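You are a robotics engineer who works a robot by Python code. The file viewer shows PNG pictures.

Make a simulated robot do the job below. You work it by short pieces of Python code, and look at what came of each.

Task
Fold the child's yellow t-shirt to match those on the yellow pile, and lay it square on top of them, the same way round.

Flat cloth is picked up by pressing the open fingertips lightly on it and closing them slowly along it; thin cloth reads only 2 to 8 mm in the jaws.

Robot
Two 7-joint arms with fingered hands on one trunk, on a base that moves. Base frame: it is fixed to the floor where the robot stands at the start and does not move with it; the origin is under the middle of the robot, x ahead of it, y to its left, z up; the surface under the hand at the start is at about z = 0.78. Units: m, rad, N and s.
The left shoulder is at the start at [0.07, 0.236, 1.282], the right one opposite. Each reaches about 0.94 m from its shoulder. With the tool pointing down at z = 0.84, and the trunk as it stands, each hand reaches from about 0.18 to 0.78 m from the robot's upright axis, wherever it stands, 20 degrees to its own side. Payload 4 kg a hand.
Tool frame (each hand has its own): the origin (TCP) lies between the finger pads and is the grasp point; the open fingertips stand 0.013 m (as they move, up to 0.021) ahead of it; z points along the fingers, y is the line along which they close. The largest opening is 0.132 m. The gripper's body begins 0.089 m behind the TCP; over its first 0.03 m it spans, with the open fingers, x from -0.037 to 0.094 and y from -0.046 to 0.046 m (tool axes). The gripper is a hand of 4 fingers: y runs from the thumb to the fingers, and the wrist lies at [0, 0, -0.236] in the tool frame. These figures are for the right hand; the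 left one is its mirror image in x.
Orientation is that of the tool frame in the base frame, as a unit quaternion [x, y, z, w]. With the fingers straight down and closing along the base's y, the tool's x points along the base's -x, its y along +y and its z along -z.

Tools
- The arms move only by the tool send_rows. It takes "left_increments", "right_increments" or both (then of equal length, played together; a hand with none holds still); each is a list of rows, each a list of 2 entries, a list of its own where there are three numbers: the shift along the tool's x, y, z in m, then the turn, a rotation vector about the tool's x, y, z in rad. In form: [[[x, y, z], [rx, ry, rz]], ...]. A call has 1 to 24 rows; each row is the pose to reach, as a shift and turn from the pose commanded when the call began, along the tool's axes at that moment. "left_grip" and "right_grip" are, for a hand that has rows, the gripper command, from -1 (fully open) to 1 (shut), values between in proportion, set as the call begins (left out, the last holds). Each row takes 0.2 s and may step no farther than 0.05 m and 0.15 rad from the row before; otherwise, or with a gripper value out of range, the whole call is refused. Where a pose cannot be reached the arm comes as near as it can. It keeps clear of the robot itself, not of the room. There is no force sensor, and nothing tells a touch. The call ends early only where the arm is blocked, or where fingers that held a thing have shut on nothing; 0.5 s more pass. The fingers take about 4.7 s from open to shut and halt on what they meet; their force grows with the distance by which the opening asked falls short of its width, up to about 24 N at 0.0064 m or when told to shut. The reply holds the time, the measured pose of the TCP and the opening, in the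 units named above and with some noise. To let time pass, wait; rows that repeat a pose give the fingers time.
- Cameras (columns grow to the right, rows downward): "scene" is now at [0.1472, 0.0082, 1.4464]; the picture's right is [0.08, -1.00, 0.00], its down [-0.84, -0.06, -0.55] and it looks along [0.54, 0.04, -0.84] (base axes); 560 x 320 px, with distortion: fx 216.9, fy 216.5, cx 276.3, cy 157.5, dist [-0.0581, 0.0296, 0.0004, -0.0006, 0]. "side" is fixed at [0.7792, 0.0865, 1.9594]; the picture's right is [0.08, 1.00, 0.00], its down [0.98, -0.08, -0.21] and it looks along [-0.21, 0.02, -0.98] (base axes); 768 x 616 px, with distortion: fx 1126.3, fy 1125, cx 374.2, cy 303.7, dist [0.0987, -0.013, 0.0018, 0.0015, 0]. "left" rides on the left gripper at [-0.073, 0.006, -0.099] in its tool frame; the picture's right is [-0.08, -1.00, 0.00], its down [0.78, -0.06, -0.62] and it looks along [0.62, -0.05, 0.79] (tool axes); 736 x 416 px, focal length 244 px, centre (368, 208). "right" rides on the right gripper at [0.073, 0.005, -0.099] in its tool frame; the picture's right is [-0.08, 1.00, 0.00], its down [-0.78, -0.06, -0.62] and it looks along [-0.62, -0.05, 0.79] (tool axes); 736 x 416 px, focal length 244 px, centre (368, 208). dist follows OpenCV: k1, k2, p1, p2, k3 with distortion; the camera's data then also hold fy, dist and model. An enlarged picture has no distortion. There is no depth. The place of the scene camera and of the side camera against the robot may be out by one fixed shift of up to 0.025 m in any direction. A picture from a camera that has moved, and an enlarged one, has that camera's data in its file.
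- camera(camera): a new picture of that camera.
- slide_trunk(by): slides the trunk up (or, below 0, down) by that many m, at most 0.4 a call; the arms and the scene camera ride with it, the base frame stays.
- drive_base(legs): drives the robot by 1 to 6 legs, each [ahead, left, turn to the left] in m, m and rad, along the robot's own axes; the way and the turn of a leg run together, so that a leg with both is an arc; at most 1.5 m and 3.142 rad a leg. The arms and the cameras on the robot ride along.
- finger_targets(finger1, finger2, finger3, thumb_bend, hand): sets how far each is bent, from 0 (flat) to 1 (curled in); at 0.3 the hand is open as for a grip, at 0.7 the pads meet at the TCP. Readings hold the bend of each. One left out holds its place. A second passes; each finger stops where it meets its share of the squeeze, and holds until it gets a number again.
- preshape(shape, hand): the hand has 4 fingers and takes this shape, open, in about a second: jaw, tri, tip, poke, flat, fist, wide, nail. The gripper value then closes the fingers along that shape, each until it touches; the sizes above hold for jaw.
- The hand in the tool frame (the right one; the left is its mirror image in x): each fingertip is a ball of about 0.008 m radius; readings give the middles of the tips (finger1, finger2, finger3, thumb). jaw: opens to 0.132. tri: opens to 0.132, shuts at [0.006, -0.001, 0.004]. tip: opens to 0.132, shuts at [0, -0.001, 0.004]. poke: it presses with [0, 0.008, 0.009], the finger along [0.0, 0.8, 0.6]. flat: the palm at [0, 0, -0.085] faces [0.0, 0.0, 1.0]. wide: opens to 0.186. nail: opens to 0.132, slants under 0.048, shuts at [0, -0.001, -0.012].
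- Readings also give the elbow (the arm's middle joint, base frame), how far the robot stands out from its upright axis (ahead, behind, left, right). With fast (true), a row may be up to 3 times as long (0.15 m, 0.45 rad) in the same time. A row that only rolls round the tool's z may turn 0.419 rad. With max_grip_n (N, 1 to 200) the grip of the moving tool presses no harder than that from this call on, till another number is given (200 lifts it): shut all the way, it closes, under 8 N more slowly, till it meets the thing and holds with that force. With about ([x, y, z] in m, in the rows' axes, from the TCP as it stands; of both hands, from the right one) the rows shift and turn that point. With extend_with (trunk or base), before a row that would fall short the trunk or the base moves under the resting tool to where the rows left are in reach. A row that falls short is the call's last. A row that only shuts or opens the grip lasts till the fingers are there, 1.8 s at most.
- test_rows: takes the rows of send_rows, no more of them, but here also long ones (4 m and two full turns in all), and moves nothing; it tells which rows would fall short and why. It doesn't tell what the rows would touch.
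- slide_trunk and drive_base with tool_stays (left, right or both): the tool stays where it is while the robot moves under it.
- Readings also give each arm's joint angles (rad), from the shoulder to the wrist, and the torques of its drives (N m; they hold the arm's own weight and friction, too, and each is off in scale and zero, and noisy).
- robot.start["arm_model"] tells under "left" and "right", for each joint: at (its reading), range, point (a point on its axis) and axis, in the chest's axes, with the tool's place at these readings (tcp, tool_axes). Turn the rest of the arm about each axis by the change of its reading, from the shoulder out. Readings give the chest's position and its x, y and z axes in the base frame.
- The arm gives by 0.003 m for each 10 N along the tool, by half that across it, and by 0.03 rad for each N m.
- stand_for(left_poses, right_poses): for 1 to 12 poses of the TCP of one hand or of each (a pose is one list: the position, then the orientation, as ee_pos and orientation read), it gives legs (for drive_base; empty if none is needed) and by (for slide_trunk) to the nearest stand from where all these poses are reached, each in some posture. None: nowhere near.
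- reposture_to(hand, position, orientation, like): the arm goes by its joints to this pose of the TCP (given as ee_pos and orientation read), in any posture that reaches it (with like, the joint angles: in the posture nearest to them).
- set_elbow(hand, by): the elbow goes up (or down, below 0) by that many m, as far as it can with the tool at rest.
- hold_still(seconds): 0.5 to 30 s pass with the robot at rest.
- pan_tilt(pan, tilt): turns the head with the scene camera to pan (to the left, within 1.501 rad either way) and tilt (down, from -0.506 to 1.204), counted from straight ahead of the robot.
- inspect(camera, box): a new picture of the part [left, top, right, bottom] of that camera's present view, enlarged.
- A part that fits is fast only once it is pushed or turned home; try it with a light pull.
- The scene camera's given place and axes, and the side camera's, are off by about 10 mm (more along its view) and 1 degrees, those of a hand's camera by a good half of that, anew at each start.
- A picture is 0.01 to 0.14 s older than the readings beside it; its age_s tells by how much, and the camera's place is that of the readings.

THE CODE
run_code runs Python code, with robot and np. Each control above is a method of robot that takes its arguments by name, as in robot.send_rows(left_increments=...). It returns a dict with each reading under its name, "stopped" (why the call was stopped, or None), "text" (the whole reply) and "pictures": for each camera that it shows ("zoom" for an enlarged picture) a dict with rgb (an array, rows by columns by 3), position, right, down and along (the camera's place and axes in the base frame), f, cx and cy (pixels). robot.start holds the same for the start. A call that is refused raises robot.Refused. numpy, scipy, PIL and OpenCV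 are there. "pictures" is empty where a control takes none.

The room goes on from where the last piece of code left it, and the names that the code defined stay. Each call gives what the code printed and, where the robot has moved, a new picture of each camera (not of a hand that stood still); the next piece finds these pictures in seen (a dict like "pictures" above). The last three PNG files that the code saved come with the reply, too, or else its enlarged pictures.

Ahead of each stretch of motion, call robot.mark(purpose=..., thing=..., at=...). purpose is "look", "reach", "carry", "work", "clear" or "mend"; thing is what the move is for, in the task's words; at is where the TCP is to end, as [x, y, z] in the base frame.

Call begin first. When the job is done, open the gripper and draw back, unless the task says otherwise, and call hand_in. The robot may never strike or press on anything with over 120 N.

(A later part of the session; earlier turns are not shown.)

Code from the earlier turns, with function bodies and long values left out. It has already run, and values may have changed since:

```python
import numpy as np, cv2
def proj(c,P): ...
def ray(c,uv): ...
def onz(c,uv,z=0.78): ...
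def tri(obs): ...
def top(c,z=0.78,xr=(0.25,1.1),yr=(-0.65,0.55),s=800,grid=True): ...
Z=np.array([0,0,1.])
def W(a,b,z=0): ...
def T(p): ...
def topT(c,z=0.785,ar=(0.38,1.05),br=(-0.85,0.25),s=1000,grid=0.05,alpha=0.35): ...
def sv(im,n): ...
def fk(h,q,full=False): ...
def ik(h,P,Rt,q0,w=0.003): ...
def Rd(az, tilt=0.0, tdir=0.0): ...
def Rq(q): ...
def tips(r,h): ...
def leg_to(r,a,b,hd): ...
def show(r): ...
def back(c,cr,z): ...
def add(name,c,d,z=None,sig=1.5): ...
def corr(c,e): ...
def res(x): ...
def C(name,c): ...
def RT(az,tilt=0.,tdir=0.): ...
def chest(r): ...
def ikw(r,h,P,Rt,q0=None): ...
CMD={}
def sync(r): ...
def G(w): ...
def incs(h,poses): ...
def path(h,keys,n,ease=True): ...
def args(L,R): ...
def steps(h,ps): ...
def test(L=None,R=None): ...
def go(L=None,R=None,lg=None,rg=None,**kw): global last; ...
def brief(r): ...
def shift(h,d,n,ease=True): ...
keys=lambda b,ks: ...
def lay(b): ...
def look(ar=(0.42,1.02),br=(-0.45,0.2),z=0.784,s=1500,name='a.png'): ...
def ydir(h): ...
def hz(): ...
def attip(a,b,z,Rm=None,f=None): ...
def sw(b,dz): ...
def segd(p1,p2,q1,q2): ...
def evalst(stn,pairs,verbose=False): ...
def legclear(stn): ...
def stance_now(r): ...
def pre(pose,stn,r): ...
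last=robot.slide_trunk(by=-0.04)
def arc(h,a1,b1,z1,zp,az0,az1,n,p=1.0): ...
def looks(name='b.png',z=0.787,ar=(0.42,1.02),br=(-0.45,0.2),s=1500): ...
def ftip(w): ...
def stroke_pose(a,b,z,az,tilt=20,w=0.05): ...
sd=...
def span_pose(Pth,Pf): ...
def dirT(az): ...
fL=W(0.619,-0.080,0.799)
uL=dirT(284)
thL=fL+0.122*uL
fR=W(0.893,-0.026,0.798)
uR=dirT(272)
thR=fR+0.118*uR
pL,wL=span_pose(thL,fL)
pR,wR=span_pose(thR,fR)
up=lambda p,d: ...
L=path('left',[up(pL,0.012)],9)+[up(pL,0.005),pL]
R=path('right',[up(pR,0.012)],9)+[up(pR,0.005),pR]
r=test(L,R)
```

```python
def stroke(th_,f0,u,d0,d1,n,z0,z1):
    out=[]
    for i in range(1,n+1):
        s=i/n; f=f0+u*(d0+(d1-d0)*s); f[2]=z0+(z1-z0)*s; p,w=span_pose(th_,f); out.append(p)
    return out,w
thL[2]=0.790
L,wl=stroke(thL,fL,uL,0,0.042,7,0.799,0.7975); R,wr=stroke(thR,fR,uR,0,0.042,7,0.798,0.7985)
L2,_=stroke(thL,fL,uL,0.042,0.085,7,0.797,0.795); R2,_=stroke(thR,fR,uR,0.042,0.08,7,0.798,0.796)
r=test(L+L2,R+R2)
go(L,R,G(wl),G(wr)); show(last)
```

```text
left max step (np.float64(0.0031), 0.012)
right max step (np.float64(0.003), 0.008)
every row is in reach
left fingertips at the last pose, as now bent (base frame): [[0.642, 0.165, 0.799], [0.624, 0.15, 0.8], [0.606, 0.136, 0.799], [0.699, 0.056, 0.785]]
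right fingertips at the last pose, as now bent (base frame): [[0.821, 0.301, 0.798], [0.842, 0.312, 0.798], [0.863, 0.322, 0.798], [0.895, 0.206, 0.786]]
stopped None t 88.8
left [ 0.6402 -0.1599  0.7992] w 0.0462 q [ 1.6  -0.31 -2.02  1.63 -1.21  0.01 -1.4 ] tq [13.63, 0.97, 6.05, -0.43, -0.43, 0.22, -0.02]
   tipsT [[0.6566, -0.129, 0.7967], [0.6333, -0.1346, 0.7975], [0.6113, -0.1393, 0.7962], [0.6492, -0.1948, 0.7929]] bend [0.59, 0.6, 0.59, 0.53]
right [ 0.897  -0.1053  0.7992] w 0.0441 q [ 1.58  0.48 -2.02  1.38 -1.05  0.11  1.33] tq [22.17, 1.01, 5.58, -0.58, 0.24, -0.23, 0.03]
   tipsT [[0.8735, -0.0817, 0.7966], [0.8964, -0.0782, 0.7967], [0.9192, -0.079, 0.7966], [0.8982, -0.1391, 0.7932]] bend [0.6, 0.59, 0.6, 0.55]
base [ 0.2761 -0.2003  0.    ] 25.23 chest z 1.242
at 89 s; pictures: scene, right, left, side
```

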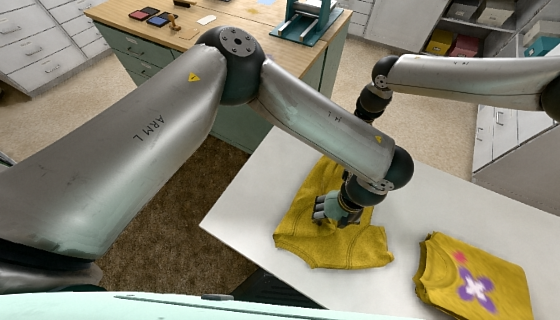

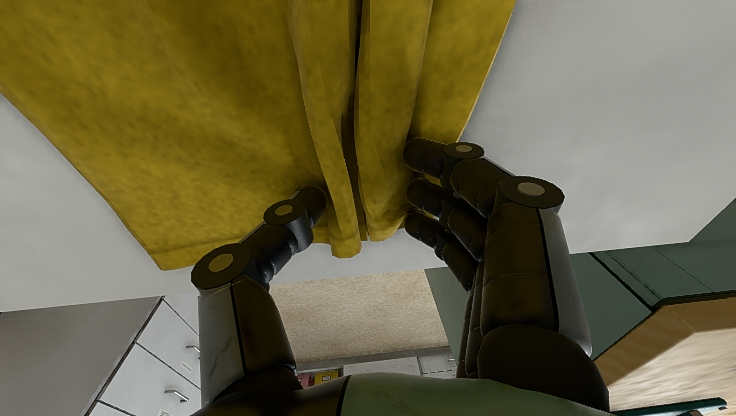

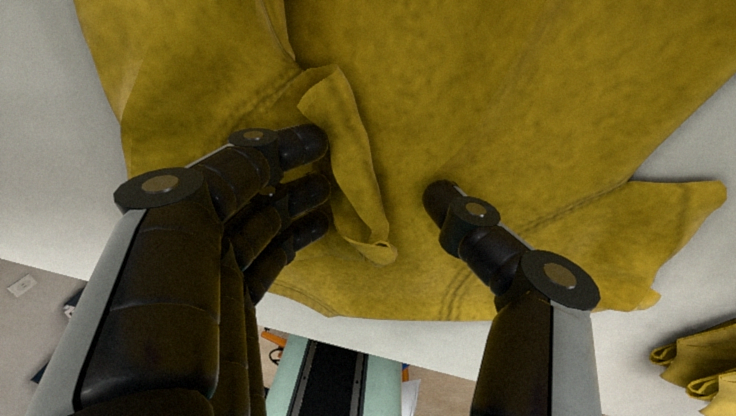

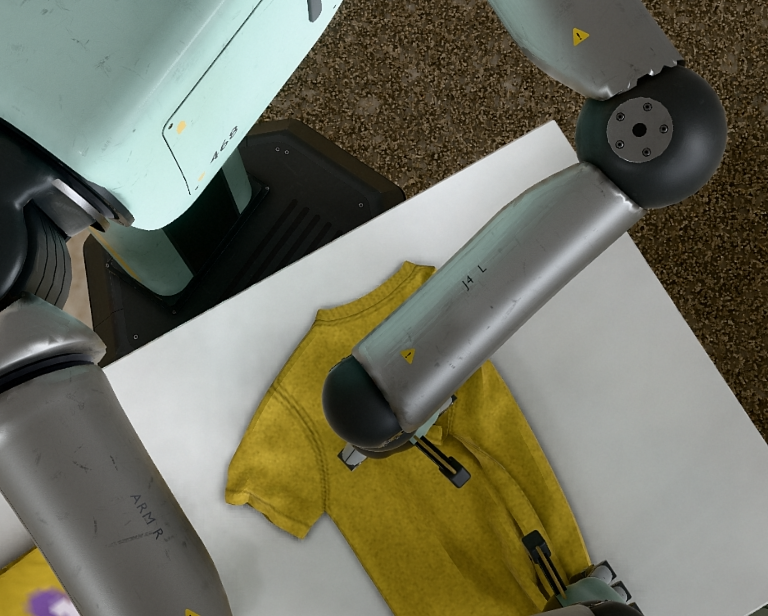

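```python
show(last); print(T(CMD['left'][0]),T(CMD['right'][0]))
sv(robot.inspect(camera='right',box=[230,0,530,280])['pictures']['zoom']['rgb'],'a.png')
sd=looks(name='b.png',ar=(0.45,0.97),br=(-0.38,0.1),s=1800)
zz=look(name='c.png',z=0.787,ar=(0.45,0.97),br=(-0.38,0.1),s=1800)
```

```text
stopped None t 88.8
left [ 0.6402 -0.1599  0.7992] w 0.0462 q [ 1.6  -0.31 -2.02  1.63 -1.21  0.01 -1.4 ] tq [13.63, 0.97, 6.05, -0.43, -0.43, 0.22, -0.02]
   tipsT [[0.6566, -0.129, 0.7967], [0.6333, -0.1346, 0.7975], [0.6113, -0.1393, 0.7962], [0.6492, -0.1948, 0.7929]] bend [0.59, 0.6, 0.59, 0.53]
right [ 0.897  -0.1053  0.7992] w 0.0441 q [ 1.58  0.48 -2.02  1.38 -1.05  0.11  1.33] tq [22.17, 1.01, 5.58, -0.58, 0.24, -0.23, 0.03]
   tipsT [[0.8735, -0.0817, 0.7966], [0.8964, -0.0782, 0.7967], [0.9192, -0.079, 0.7966], [0.8982, -0.1391, 0.7932]] bend [0.6, 0.59, 0.6, 0.55]
base [ 0.2761 -0.2003  0.    ] 25.23 chest z 1.242
[ 0.63874652 -0.15919896  0.79830503] [ 0.89577856 -0.1055676   0.79955441]
at 89 s; pictures: a.png, b.png, c.png
```

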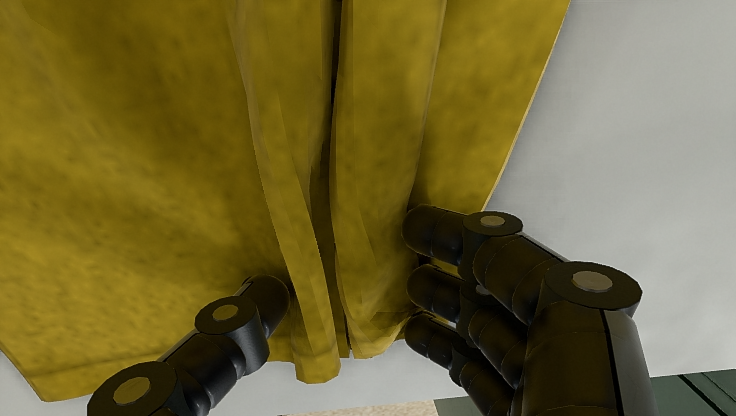

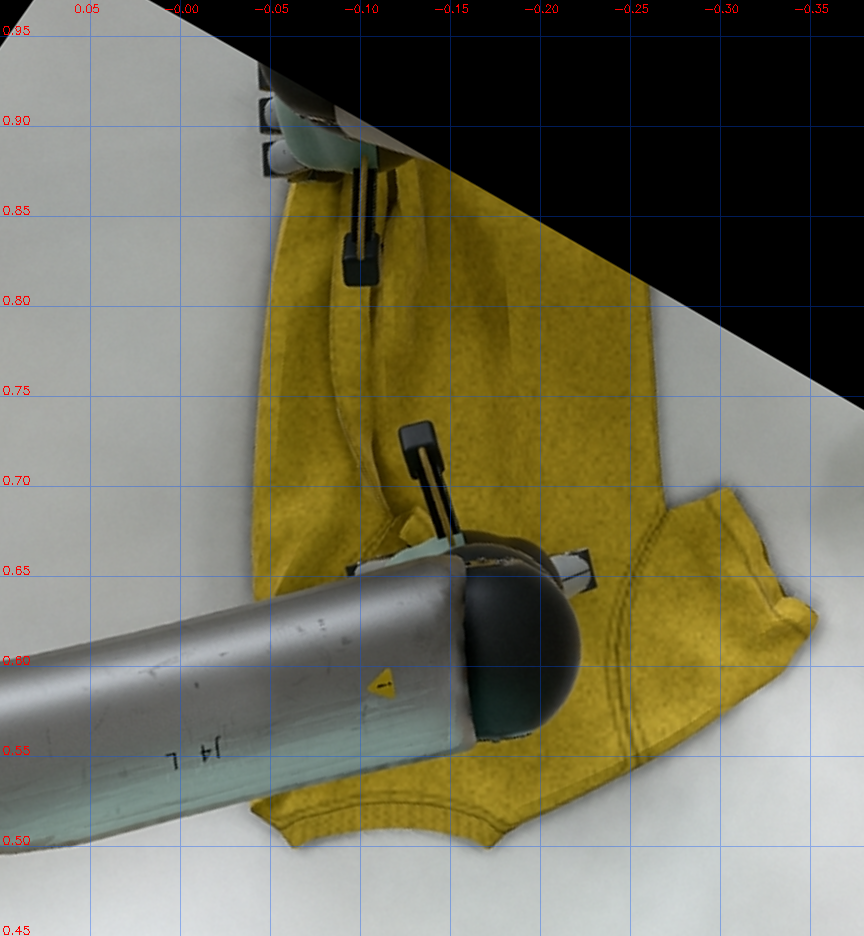

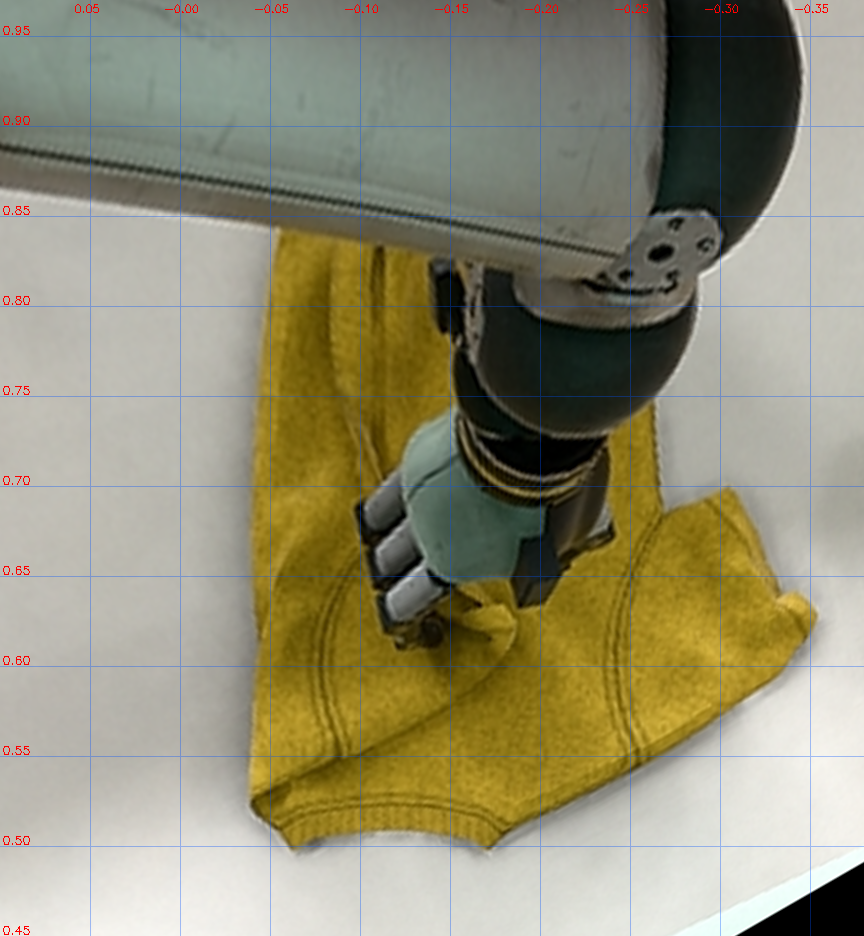

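```python
robot.mark(purpose='mend',thing="yellow t-shirt (pull the ridge in its back flat)",at=pR[0].tolist())
thR2=thR.copy(); thR2[2]=0.7905
R,wr=stroke(thR2,fR,uR,0.046,-0.008,10,0.7955,0.795)
print(wr)
go(None,R,None,G(wr)); show(last)
sv(robot.inspect(camera='right',box=[230,0,560,280])['pictures']['zoom']['rgb'],'a.png')
sd=looks(name='b.png',ar=(0.45,0.97),br=(-0.38,0.1),s=1800)
```

```text
0.10858033153509715
stopped None t 91.3
left [ 0.6401 -0.1599  0.7991] w 0.0458 q [ 1.6  -0.31 -2.02  1.63 -1.21  0.01 -1.4 ] tq [14.49, 0.8, 6.3, -0.59, -0.27, 0.14, -0.09]
   tipsT [[0.6565, -0.129, 0.7967], [0.6341, -0.134, 0.7965], [0.6112, -0.1392, 0.7961], [0.6491, -0.1947, 0.7927]] bend [0.59, 0.59, 0.59, 0.53]
right [ 0.8957 -0.08    0.7973] w 0.1088 q [ 1.58  0.35 -2.06  1.27 -1.08  0.15  1.36] tq [21.96, 0.08, 5.78, -1.17, 0.85, 0.38, 0.18]
   tipsT [[0.8703, -0.0174, 0.7939], [0.8933, -0.0183, 0.7941], [0.9173, -0.0163, 0.794], [0.8977, -0.1424, 0.7913]] bend [0.37, 0.37, 0.37, 0.37]
base [ 0.2761 -0.2003  0.    ] 25.23 chest z 1.2419
at 92 s; pictures: scene, right, side, a.png, b.png
```

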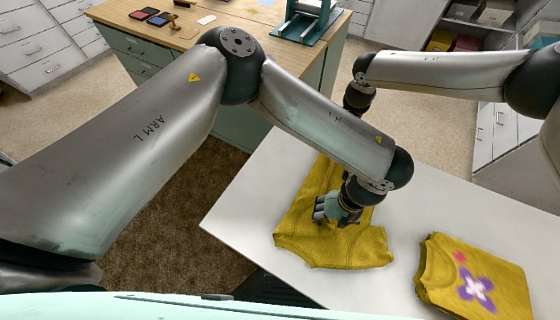

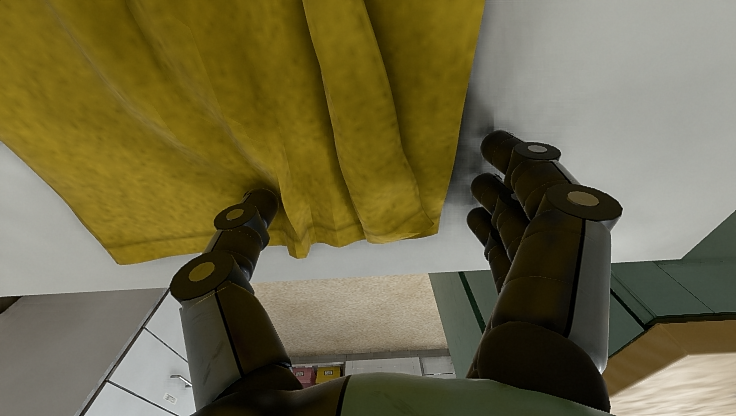

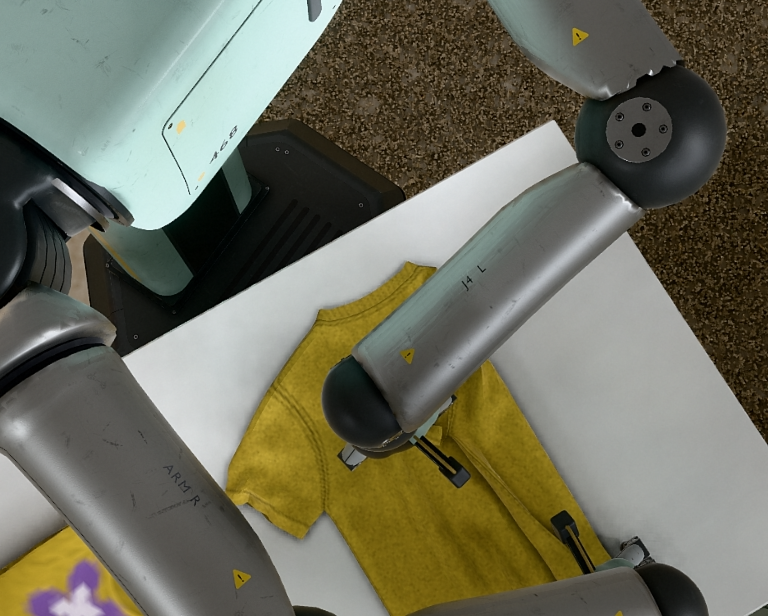

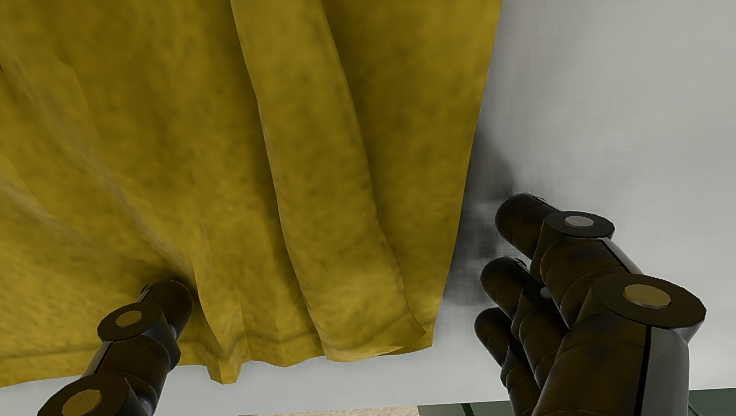

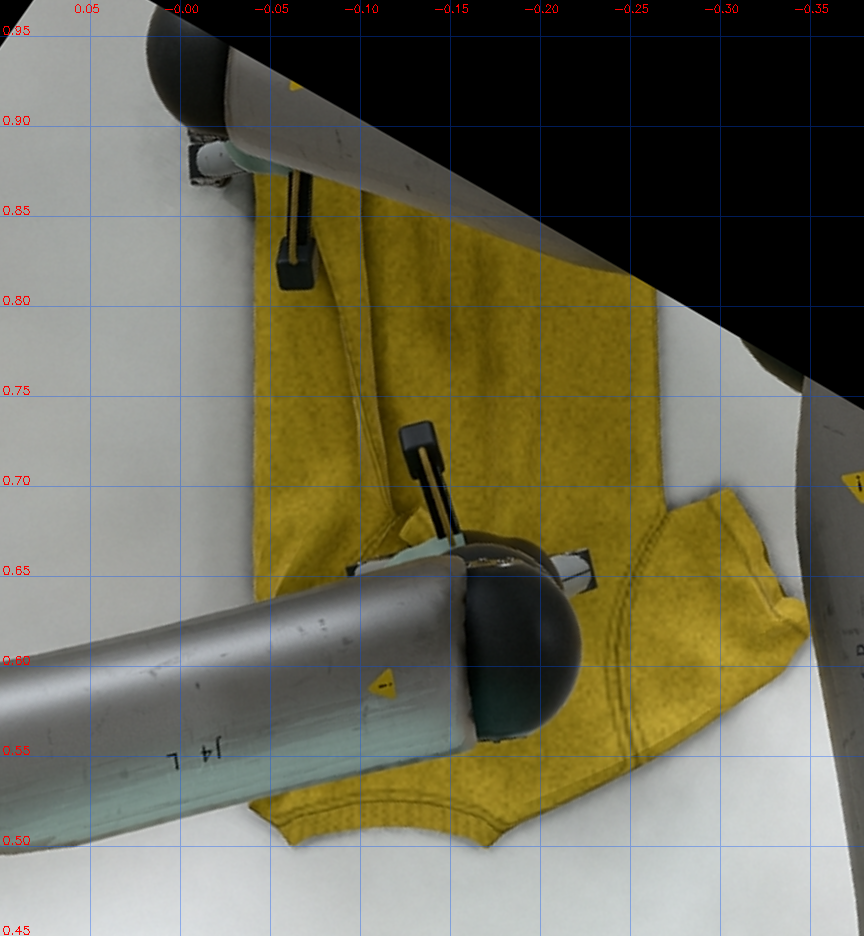

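```python
robot.mark(purpose='work',thing="yellow t-shirt (smooth the left sleeve's cuff)",at=W(0.655,-0.205,0.81).tolist())
f0=W(0.633,-0.134,0)
def spL(d,z,tilt): 
    p=T(f0+uL*d); return stroke_pose(p[0],p[1],z,104,tilt,0.05)
L=[spL(0.0,0.798,1),spL(0.002,0.799,8),spL(0.006,0.7995,15),spL(0.013,0.7995,19),spL(0.022,0.7995,20),spL(0.031,0.7995,20),spL(0.040,0.799,20),spL(0.047,0.7975,20),spL(0.050,0.795,20)]
r=test(L,None)
if 'every row is in reach' in r['text']:
    go(L,None,G(0.055)); show(last)
    sv(robot.inspect(camera='left',box=[150,40,480,320])['pictures']['zoom']['rgb'],'a.png')
    sd=looks(name='b.png',ar=(0.45,0.97),br=(-0.38,0.1),s=1800)
```

```text
left max step (np.float64(0.009), 0.122)
every row is in reach
left fingertips at the last pose, as now bent (base frame): [[0.685, 0.111, 0.797], [0.667, 0.097, 0.797], [0.649, 0.083, 0.797], [0.703, 0.052, 0.82]]
stopped None t 93.8
left [ 0.6523 -0.211   0.8113] w 0.0546 q [ 1.5  -0.04 -1.95  1.81 -0.86 -0.17 -1.56] tq [15.79, -0.43, 7.93, 0.21, 0.79, -0.13, 0.06]
   tipsT [[0.6676, -0.1758, 0.7936], [0.6453, -0.1812, 0.7951], [0.622, -0.1859, 0.7947], [0.6611, -0.2462, 0.8199]] bend [0.53, 0.53, 0.53, 0.54]
right [ 0.8959 -0.0792  0.7973] w 0.1081 q [ 1.58  0.36 -2.05  1.28 -1.08  0.14  1.36] tq [21.66, 1.14, 4.76, -0.6, 0.24, 0.13, 0.02]
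   tipsT [[0.8706, -0.0165, 0.7941], [0.8936, -0.0175, 0.7942], [0.9176, -0.0154, 0.7941], [0.8971, -0.1431, 0.7925]] bend [0.37, 0.37, 0.37, 0.37]
base [ 0.2761 -0.2002  0.    ] 25.23 chest z 1.2419
at 94 s; pictures: scene, left, side, a.png, b.png
```

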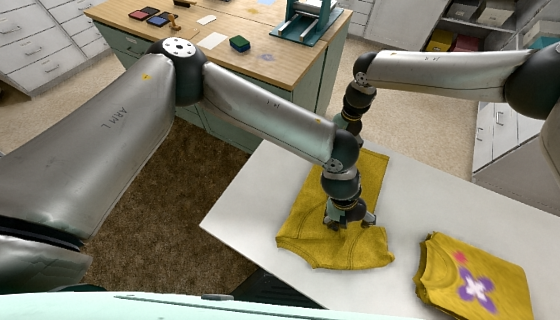

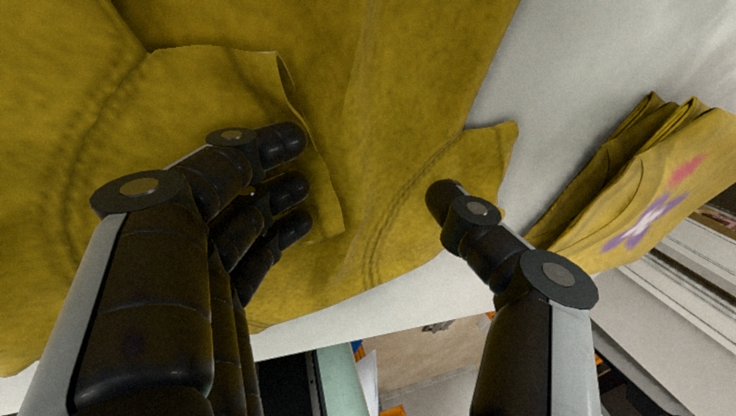

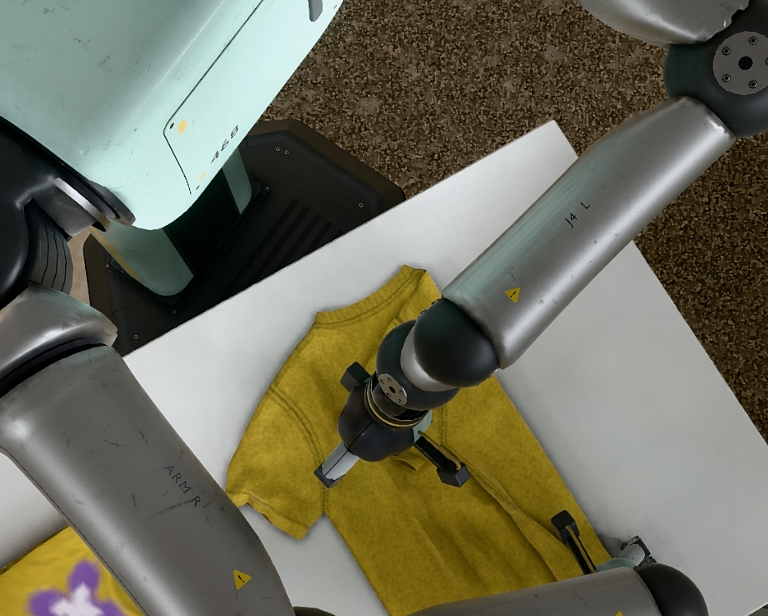

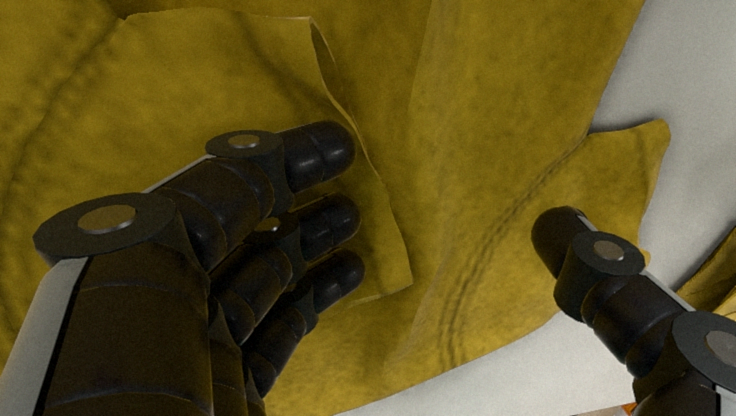

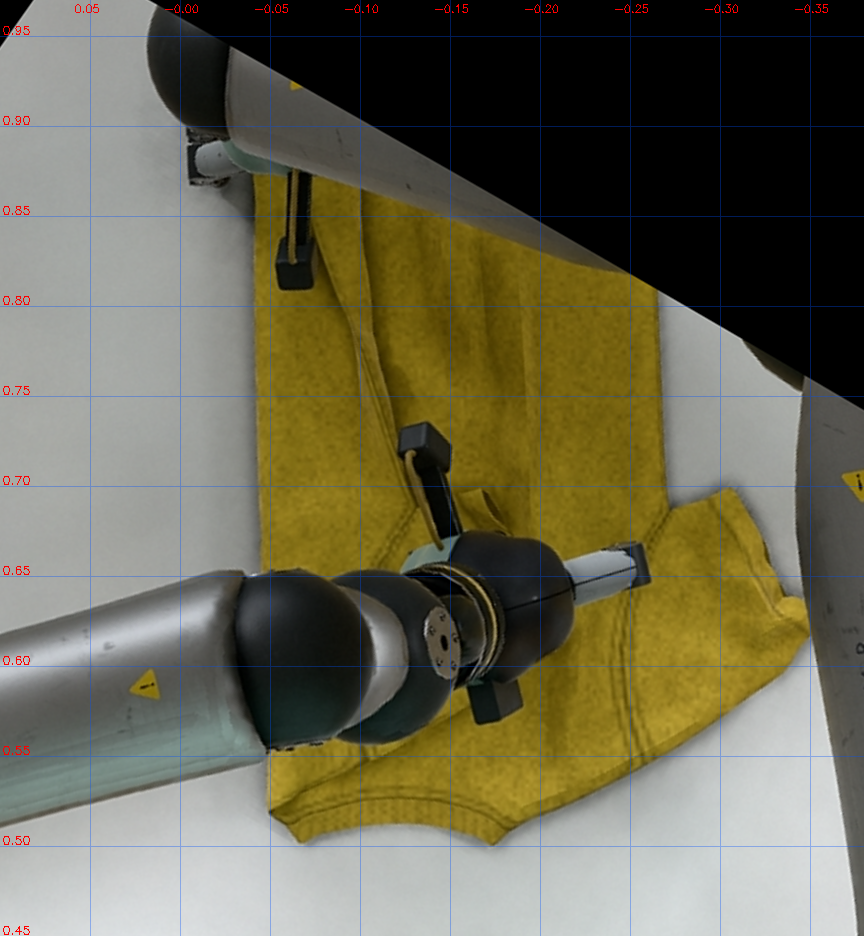

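```python
robot.mark(purpose='work',thing="yellow t-shirt (smooth the left flap's edge)",at=W(0.92,-0.13,0.815).tolist())
L=path('left',[stroke_pose(0.640,-0.180,0.815,102,20,0.055),stroke_pose(0.575,-0.145,0.818,85,20,0.055),stroke_pose(0.556,-0.135,0.797,78,20,0.055)],12)+[stroke_pose(0.556,-0.135,0.7905,78,20,0.055)]
R=path('right',[(CMD['right'][0]+0.022*Z,RT(94,3,270)),stroke_pose(0.83,-0.055,0.822,103,14),stroke_pose(0.783,-0.074,0.803,108,20)],12)+[stroke_pose(0.781,-0.078,0.7985,108,20)]
plow=[stroke_pose(a,b,z,108,20) for a,b,z in [(0.782,-0.087,0.7985),(0.787,-0.096,0.7985),(0.796,-0.102,0.7985),(0.808,-0.105,0.7985),(0.821,-0.106,0.7985),(0.834,-0.106,0.7985),(0.847,-0.106,0.7985)]]
r=test(L+[L[-1]]*8,R+plow+[stroke_pose(0.93,-0.108,0.798,108,20)])
if 'every row is in reach' in r['text']:
    go(L,R,None,G(0.05)); show(last)
    sv(robot.inspect(camera='right',box=[230,0,560,280])['pictures']['zoom']['rgb'],'a.png')
```

```text
left max step (np.float64(0.0167), 0.051)
right max step (np.float64(0.083), 0.055)
every row is in reach
left fingertips at the last pose, as now bent (base frame): [[0.585, 0.112, 0.789], [0.563, 0.107, 0.79], [0.54, 0.102, 0.79], [0.577, 0.042, 0.816]]
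right fingertips at the last pose, as now bent (base frame): [[0.856, 0.294, 0.787], [0.873, 0.309, 0.787], [0.89, 0.325, 0.787], [0.953, 0.222, 0.832]]
stopped None t 96.9
left [ 0.55   -0.1654  0.8089] w 0.0542 q [ 1.56  0.09 -2.04  2.08 -0.82 -0.14 -1.9 ] tq [14.48, -0.46, 6.05, 0.98, 0.5, -0.02, 0.05]
   tipsT [[0.578, -0.1402, 0.7924], [0.5568, -0.1355, 0.7928], [0.5337, -0.1295, 0.7923], [0.5427, -0.2009, 0.8173]] bend [0.54, 0.54, 0.53, 0.54]
right [ 0.7912 -0.1045  0.8134] w 0.05 q [ 1.73  0.07 -2.24  1.54 -1.27  0.16  1.53] tq [21.28, 1.82, 4.96, -1.1, -1.01, 0.08, 0.05]
   tipsT [[0.7597, -0.0842, 0.7975], [0.782, -0.0767, 0.7974], [0.8044, -0.07, 0.7972], [0.8015, -0.1369, 0.8214]] bend [0.55, 0.55, 0.55, 0.55]
base [ 0.2761 -0.2002  0.    ] 25.23 chest z 1.2388
at 97 s; pictures: scene, right, left, side, a.png
```

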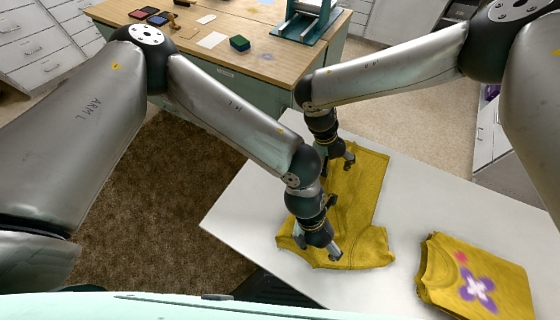

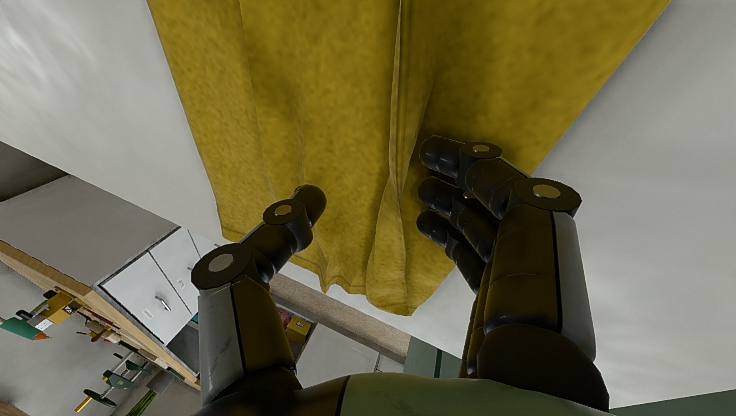

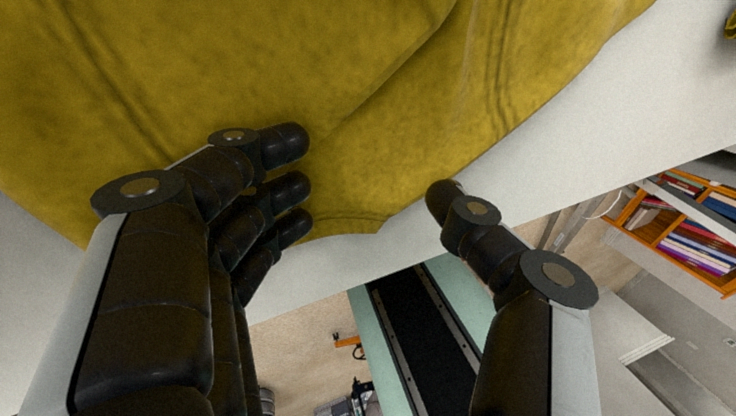

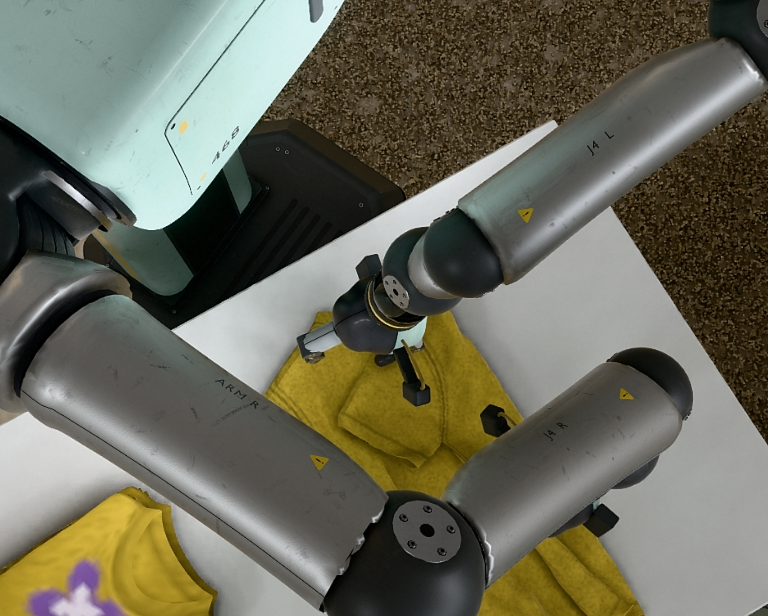

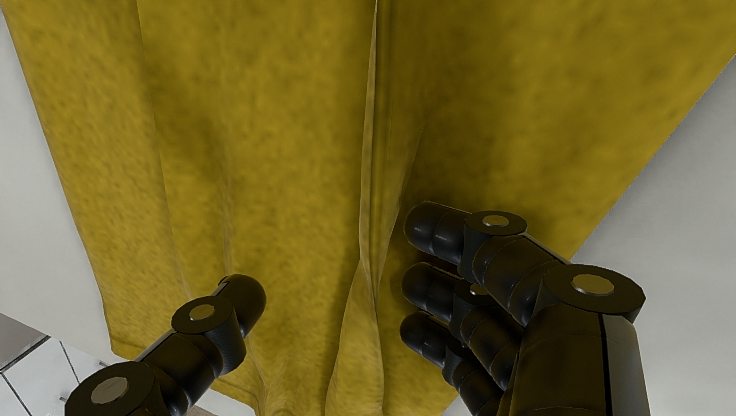

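```python
plow=[stroke_pose(a,b,z,108,20) for a,b,z in [(0.782,-0.086,0.7985),(0.787,-0.094,0.7985),(0.795,-0.100,0.7985),(0.806,-0.104,0.7985),(0.818,-0.105,0.7985),(0.830,-0.106,0.7985),(0.842,-0.106,0.7985),(0.852,-0.106,0.7985)]]
go(None,plow); brief(last)
sv(robot.inspect(camera='right',box=[230,0,560,300])['pictures']['zoom']['rgb'],'a.png')
```

```text
left [ 0.55   -0.166   0.8094] w 0.0542 tq [14.5, 0.25, 4.7, 0.44, 0.13, -0.14, 0.05] tips [[-0.023, 0.0351, 0.0051], [0.0004, 0.0351, 0.0054], [0.0234, 0.0355, 0.0047], [-0.0001, -0.037, 0.0044]]
right [ 0.8623 -0.1331  0.8134] w 0.05 tq [23.19, 0.74, 4.15, -1.26, -0.96, -0.23, 0.18] tips [[0.0237, 0.0327, 0.0048], [0.0002, 0.033, 0.0049], [-0.0232, 0.0326, 0.0054], [0.0002, -0.0347, 0.0042]]
at 99 s; pictures: scene, right, side, a.png
```

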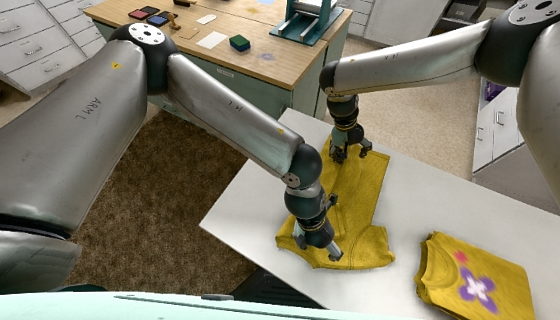

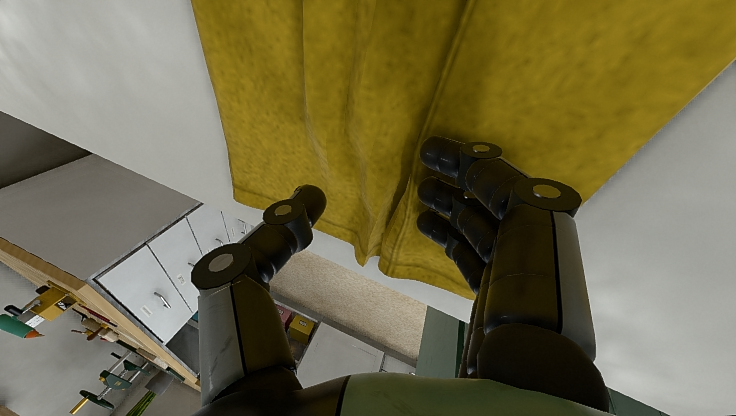

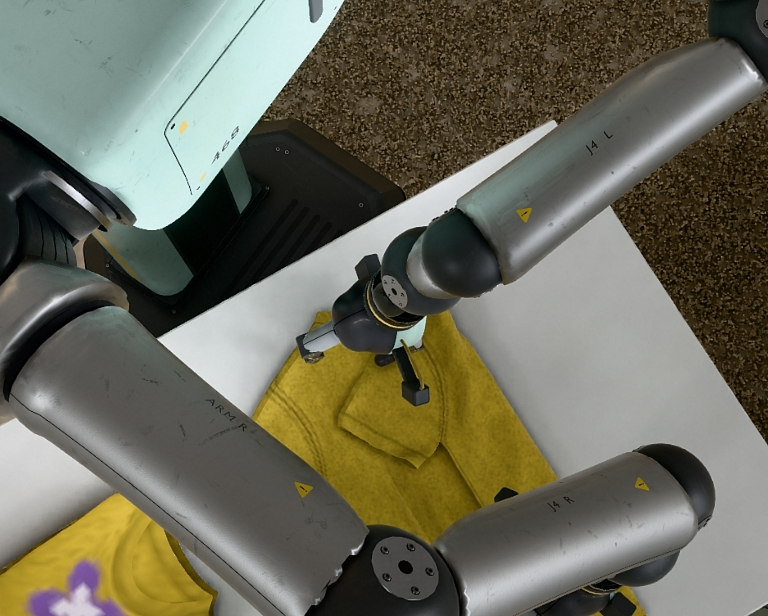

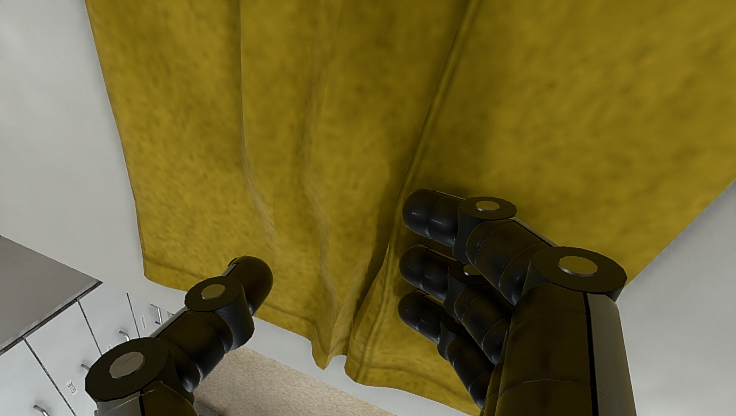

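```python
robot.mark(purpose='work',thing="yellow t-shirt (flatten the back, ease the left fold outward)",at=W(0.885,-0.135,0.795).tolist())
fL=W(0.630,-0.113,0.7925); thL=W(0.634,-0.218,0.7888); uL=dirT(272)
fR=W(0.880,-0.102,0.792); thR=W(0.884,-0.205,0.7885); uR=dirT(272)
pL,wL=span_pose(thL,fL); pR,wR=span_pose(thR,fR)
L=path('left',[up(CMD['left'],0.018),up(pL,0.02),up(pL,0.005)],10)+[pL]
R=path('right',[up(CMD['right'],0.008),up(pR,0.016),up(pR,0.005)],10)+[pR]
r=test(L,R)
if 'every row is in reach' in r['text']:
    go(L,R,G(wL),G(wR)); show(last)
    sd=looks(name='b.png',ar=(0.45,0.97),br=(-0.38,0.1),s=1800)
```

```text
left max step (np.float64(0.0188), 0.071)
right max step (np.float64(0.0087), 0.071)
every row is in reach
left fingertips at the last pose, as now bent (base frame): [[0.649, 0.154, 0.791], [0.628, 0.145, 0.79], [0.608, 0.133, 0.791], [0.661, 0.079, 0.79]]
right fingertips at the last pose, as now bent (base frame): [[0.831, 0.247, 0.79], [0.852, 0.257, 0.79], [0.872, 0.268, 0.79], [0.882, 0.197, 0.788]]
stopped None t 101.6
left [ 0.6329 -0.165   0.7973] w 0.0858 q [ 1.58 -0.26 -2.01  1.69 -1.16 -0.05 -1.6 ] tq [12.95, -0.11, 6.27, -0.56, -0.03, -0.14, -0.04]
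   tipsT [[0.6535, -0.1112, 0.7931], [0.6306, -0.1128, 0.7937], [0.6068, -0.1145, 0.7946], [0.6354, -0.218, 0.7924]] bend [0.43, 0.44, 0.43, 0.45]
right [ 0.8831 -0.1517  0.7975] w 0.0836 q [ 1.65  0.54 -2.15  1.51 -1.    0.11  1.38] tq [18.19, -0.12, 3.84, -1.01, 0.42, -0.41, 0.19]
   tipsT [[0.8585, -0.1026, 0.7945], [0.8806, -0.1013, 0.794], [0.9037, -0.1, 0.7943], [0.8857, -0.2042, 0.7919]] bend [0.44, 0.44, 0.44, 0.45]
base [ 0.2761 -0.2002  0.    ] 25.23 chest z 1.2444
at 102 s; pictures: scene, right, left, side, b.png
```

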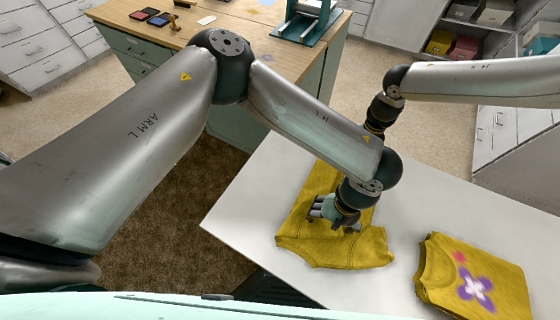

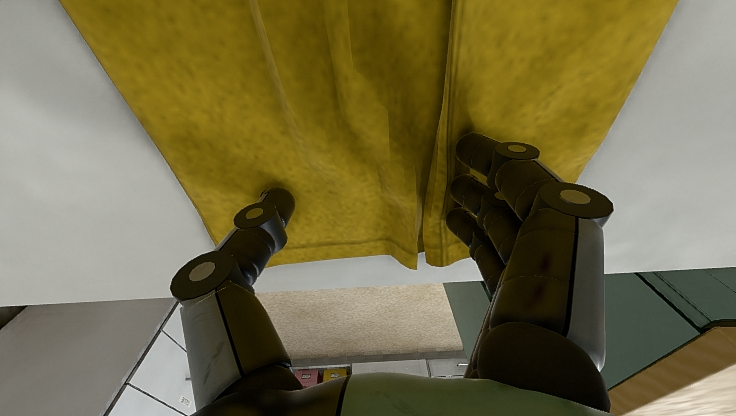

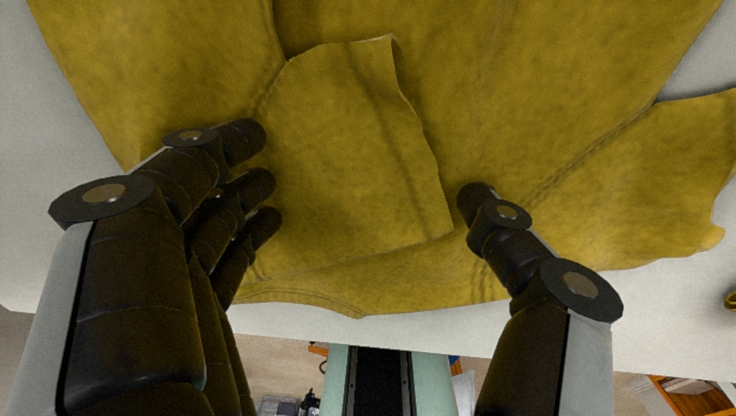

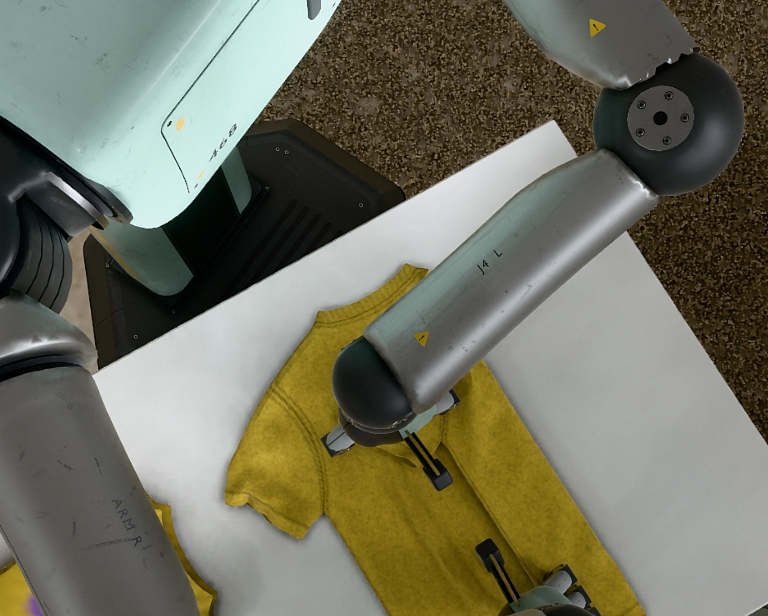

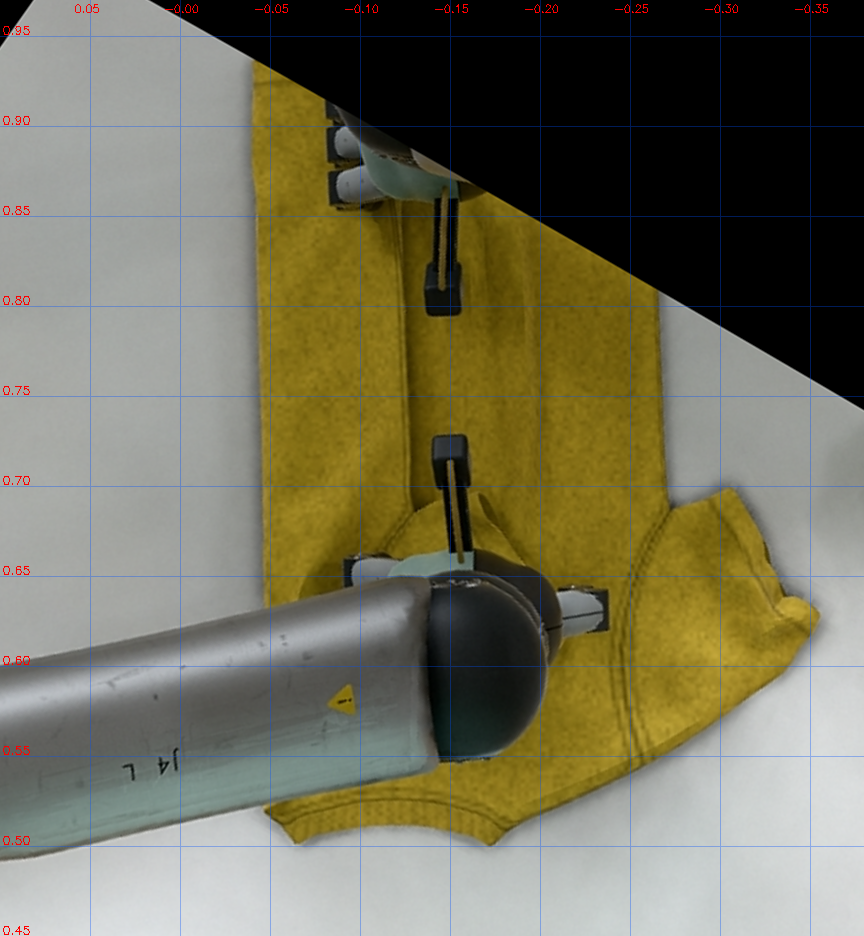

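```python
L,wl=stroke(thL+0.0005*Z,fL,uL,0,-0.036,7,0.7915,0.7912); R,wr=stroke(thR+0.0005*Z,fR,uR,0,-0.042,7,0.7912,0.791)
go(L,R,G(wl),G(wr)); show(last)
sd=looks(name='b.png',ar=(0.45,0.97),br=(-0.38,0.1),s=1800)
```

```text
stopped None t 103.5
left [ 0.6322 -0.1483  0.7976] w 0.1242 q [ 1.58 -0.2  -2.01  1.74 -1.13 -0.06 -1.62] tq [13.92, 1.42, 4.24, -0.58, -0.76, 0.06, 0.02]
   tipsT [[0.6521, -0.0786, 0.7899], [0.6288, -0.0813, 0.7912], [0.6065, -0.0815, 0.7918], [0.6351, -0.2119, 0.7903]] bend [0.33, 0.34, 0.33, 0.34]
right [ 0.8829 -0.1305  0.7977] w 0.1284 q [ 1.64  0.47 -2.14  1.46 -1.02  0.12  1.4 ] tq [18.03, -0.3, 3.73, -1.11, -0.17, 0.13, 0.17]
   tipsT [[0.8572, -0.0603, 0.7934], [0.8808, -0.0593, 0.7922], [0.9032, -0.0597, 0.7926], [0.8859, -0.1995, 0.7909]] bend [0.31, 0.32, 0.32, 0.32]
base [ 0.2761 -0.2003  0.    ] 25.23 chest z 1.2443
at 104 s; pictures: scene, right, left, side, b.png
```

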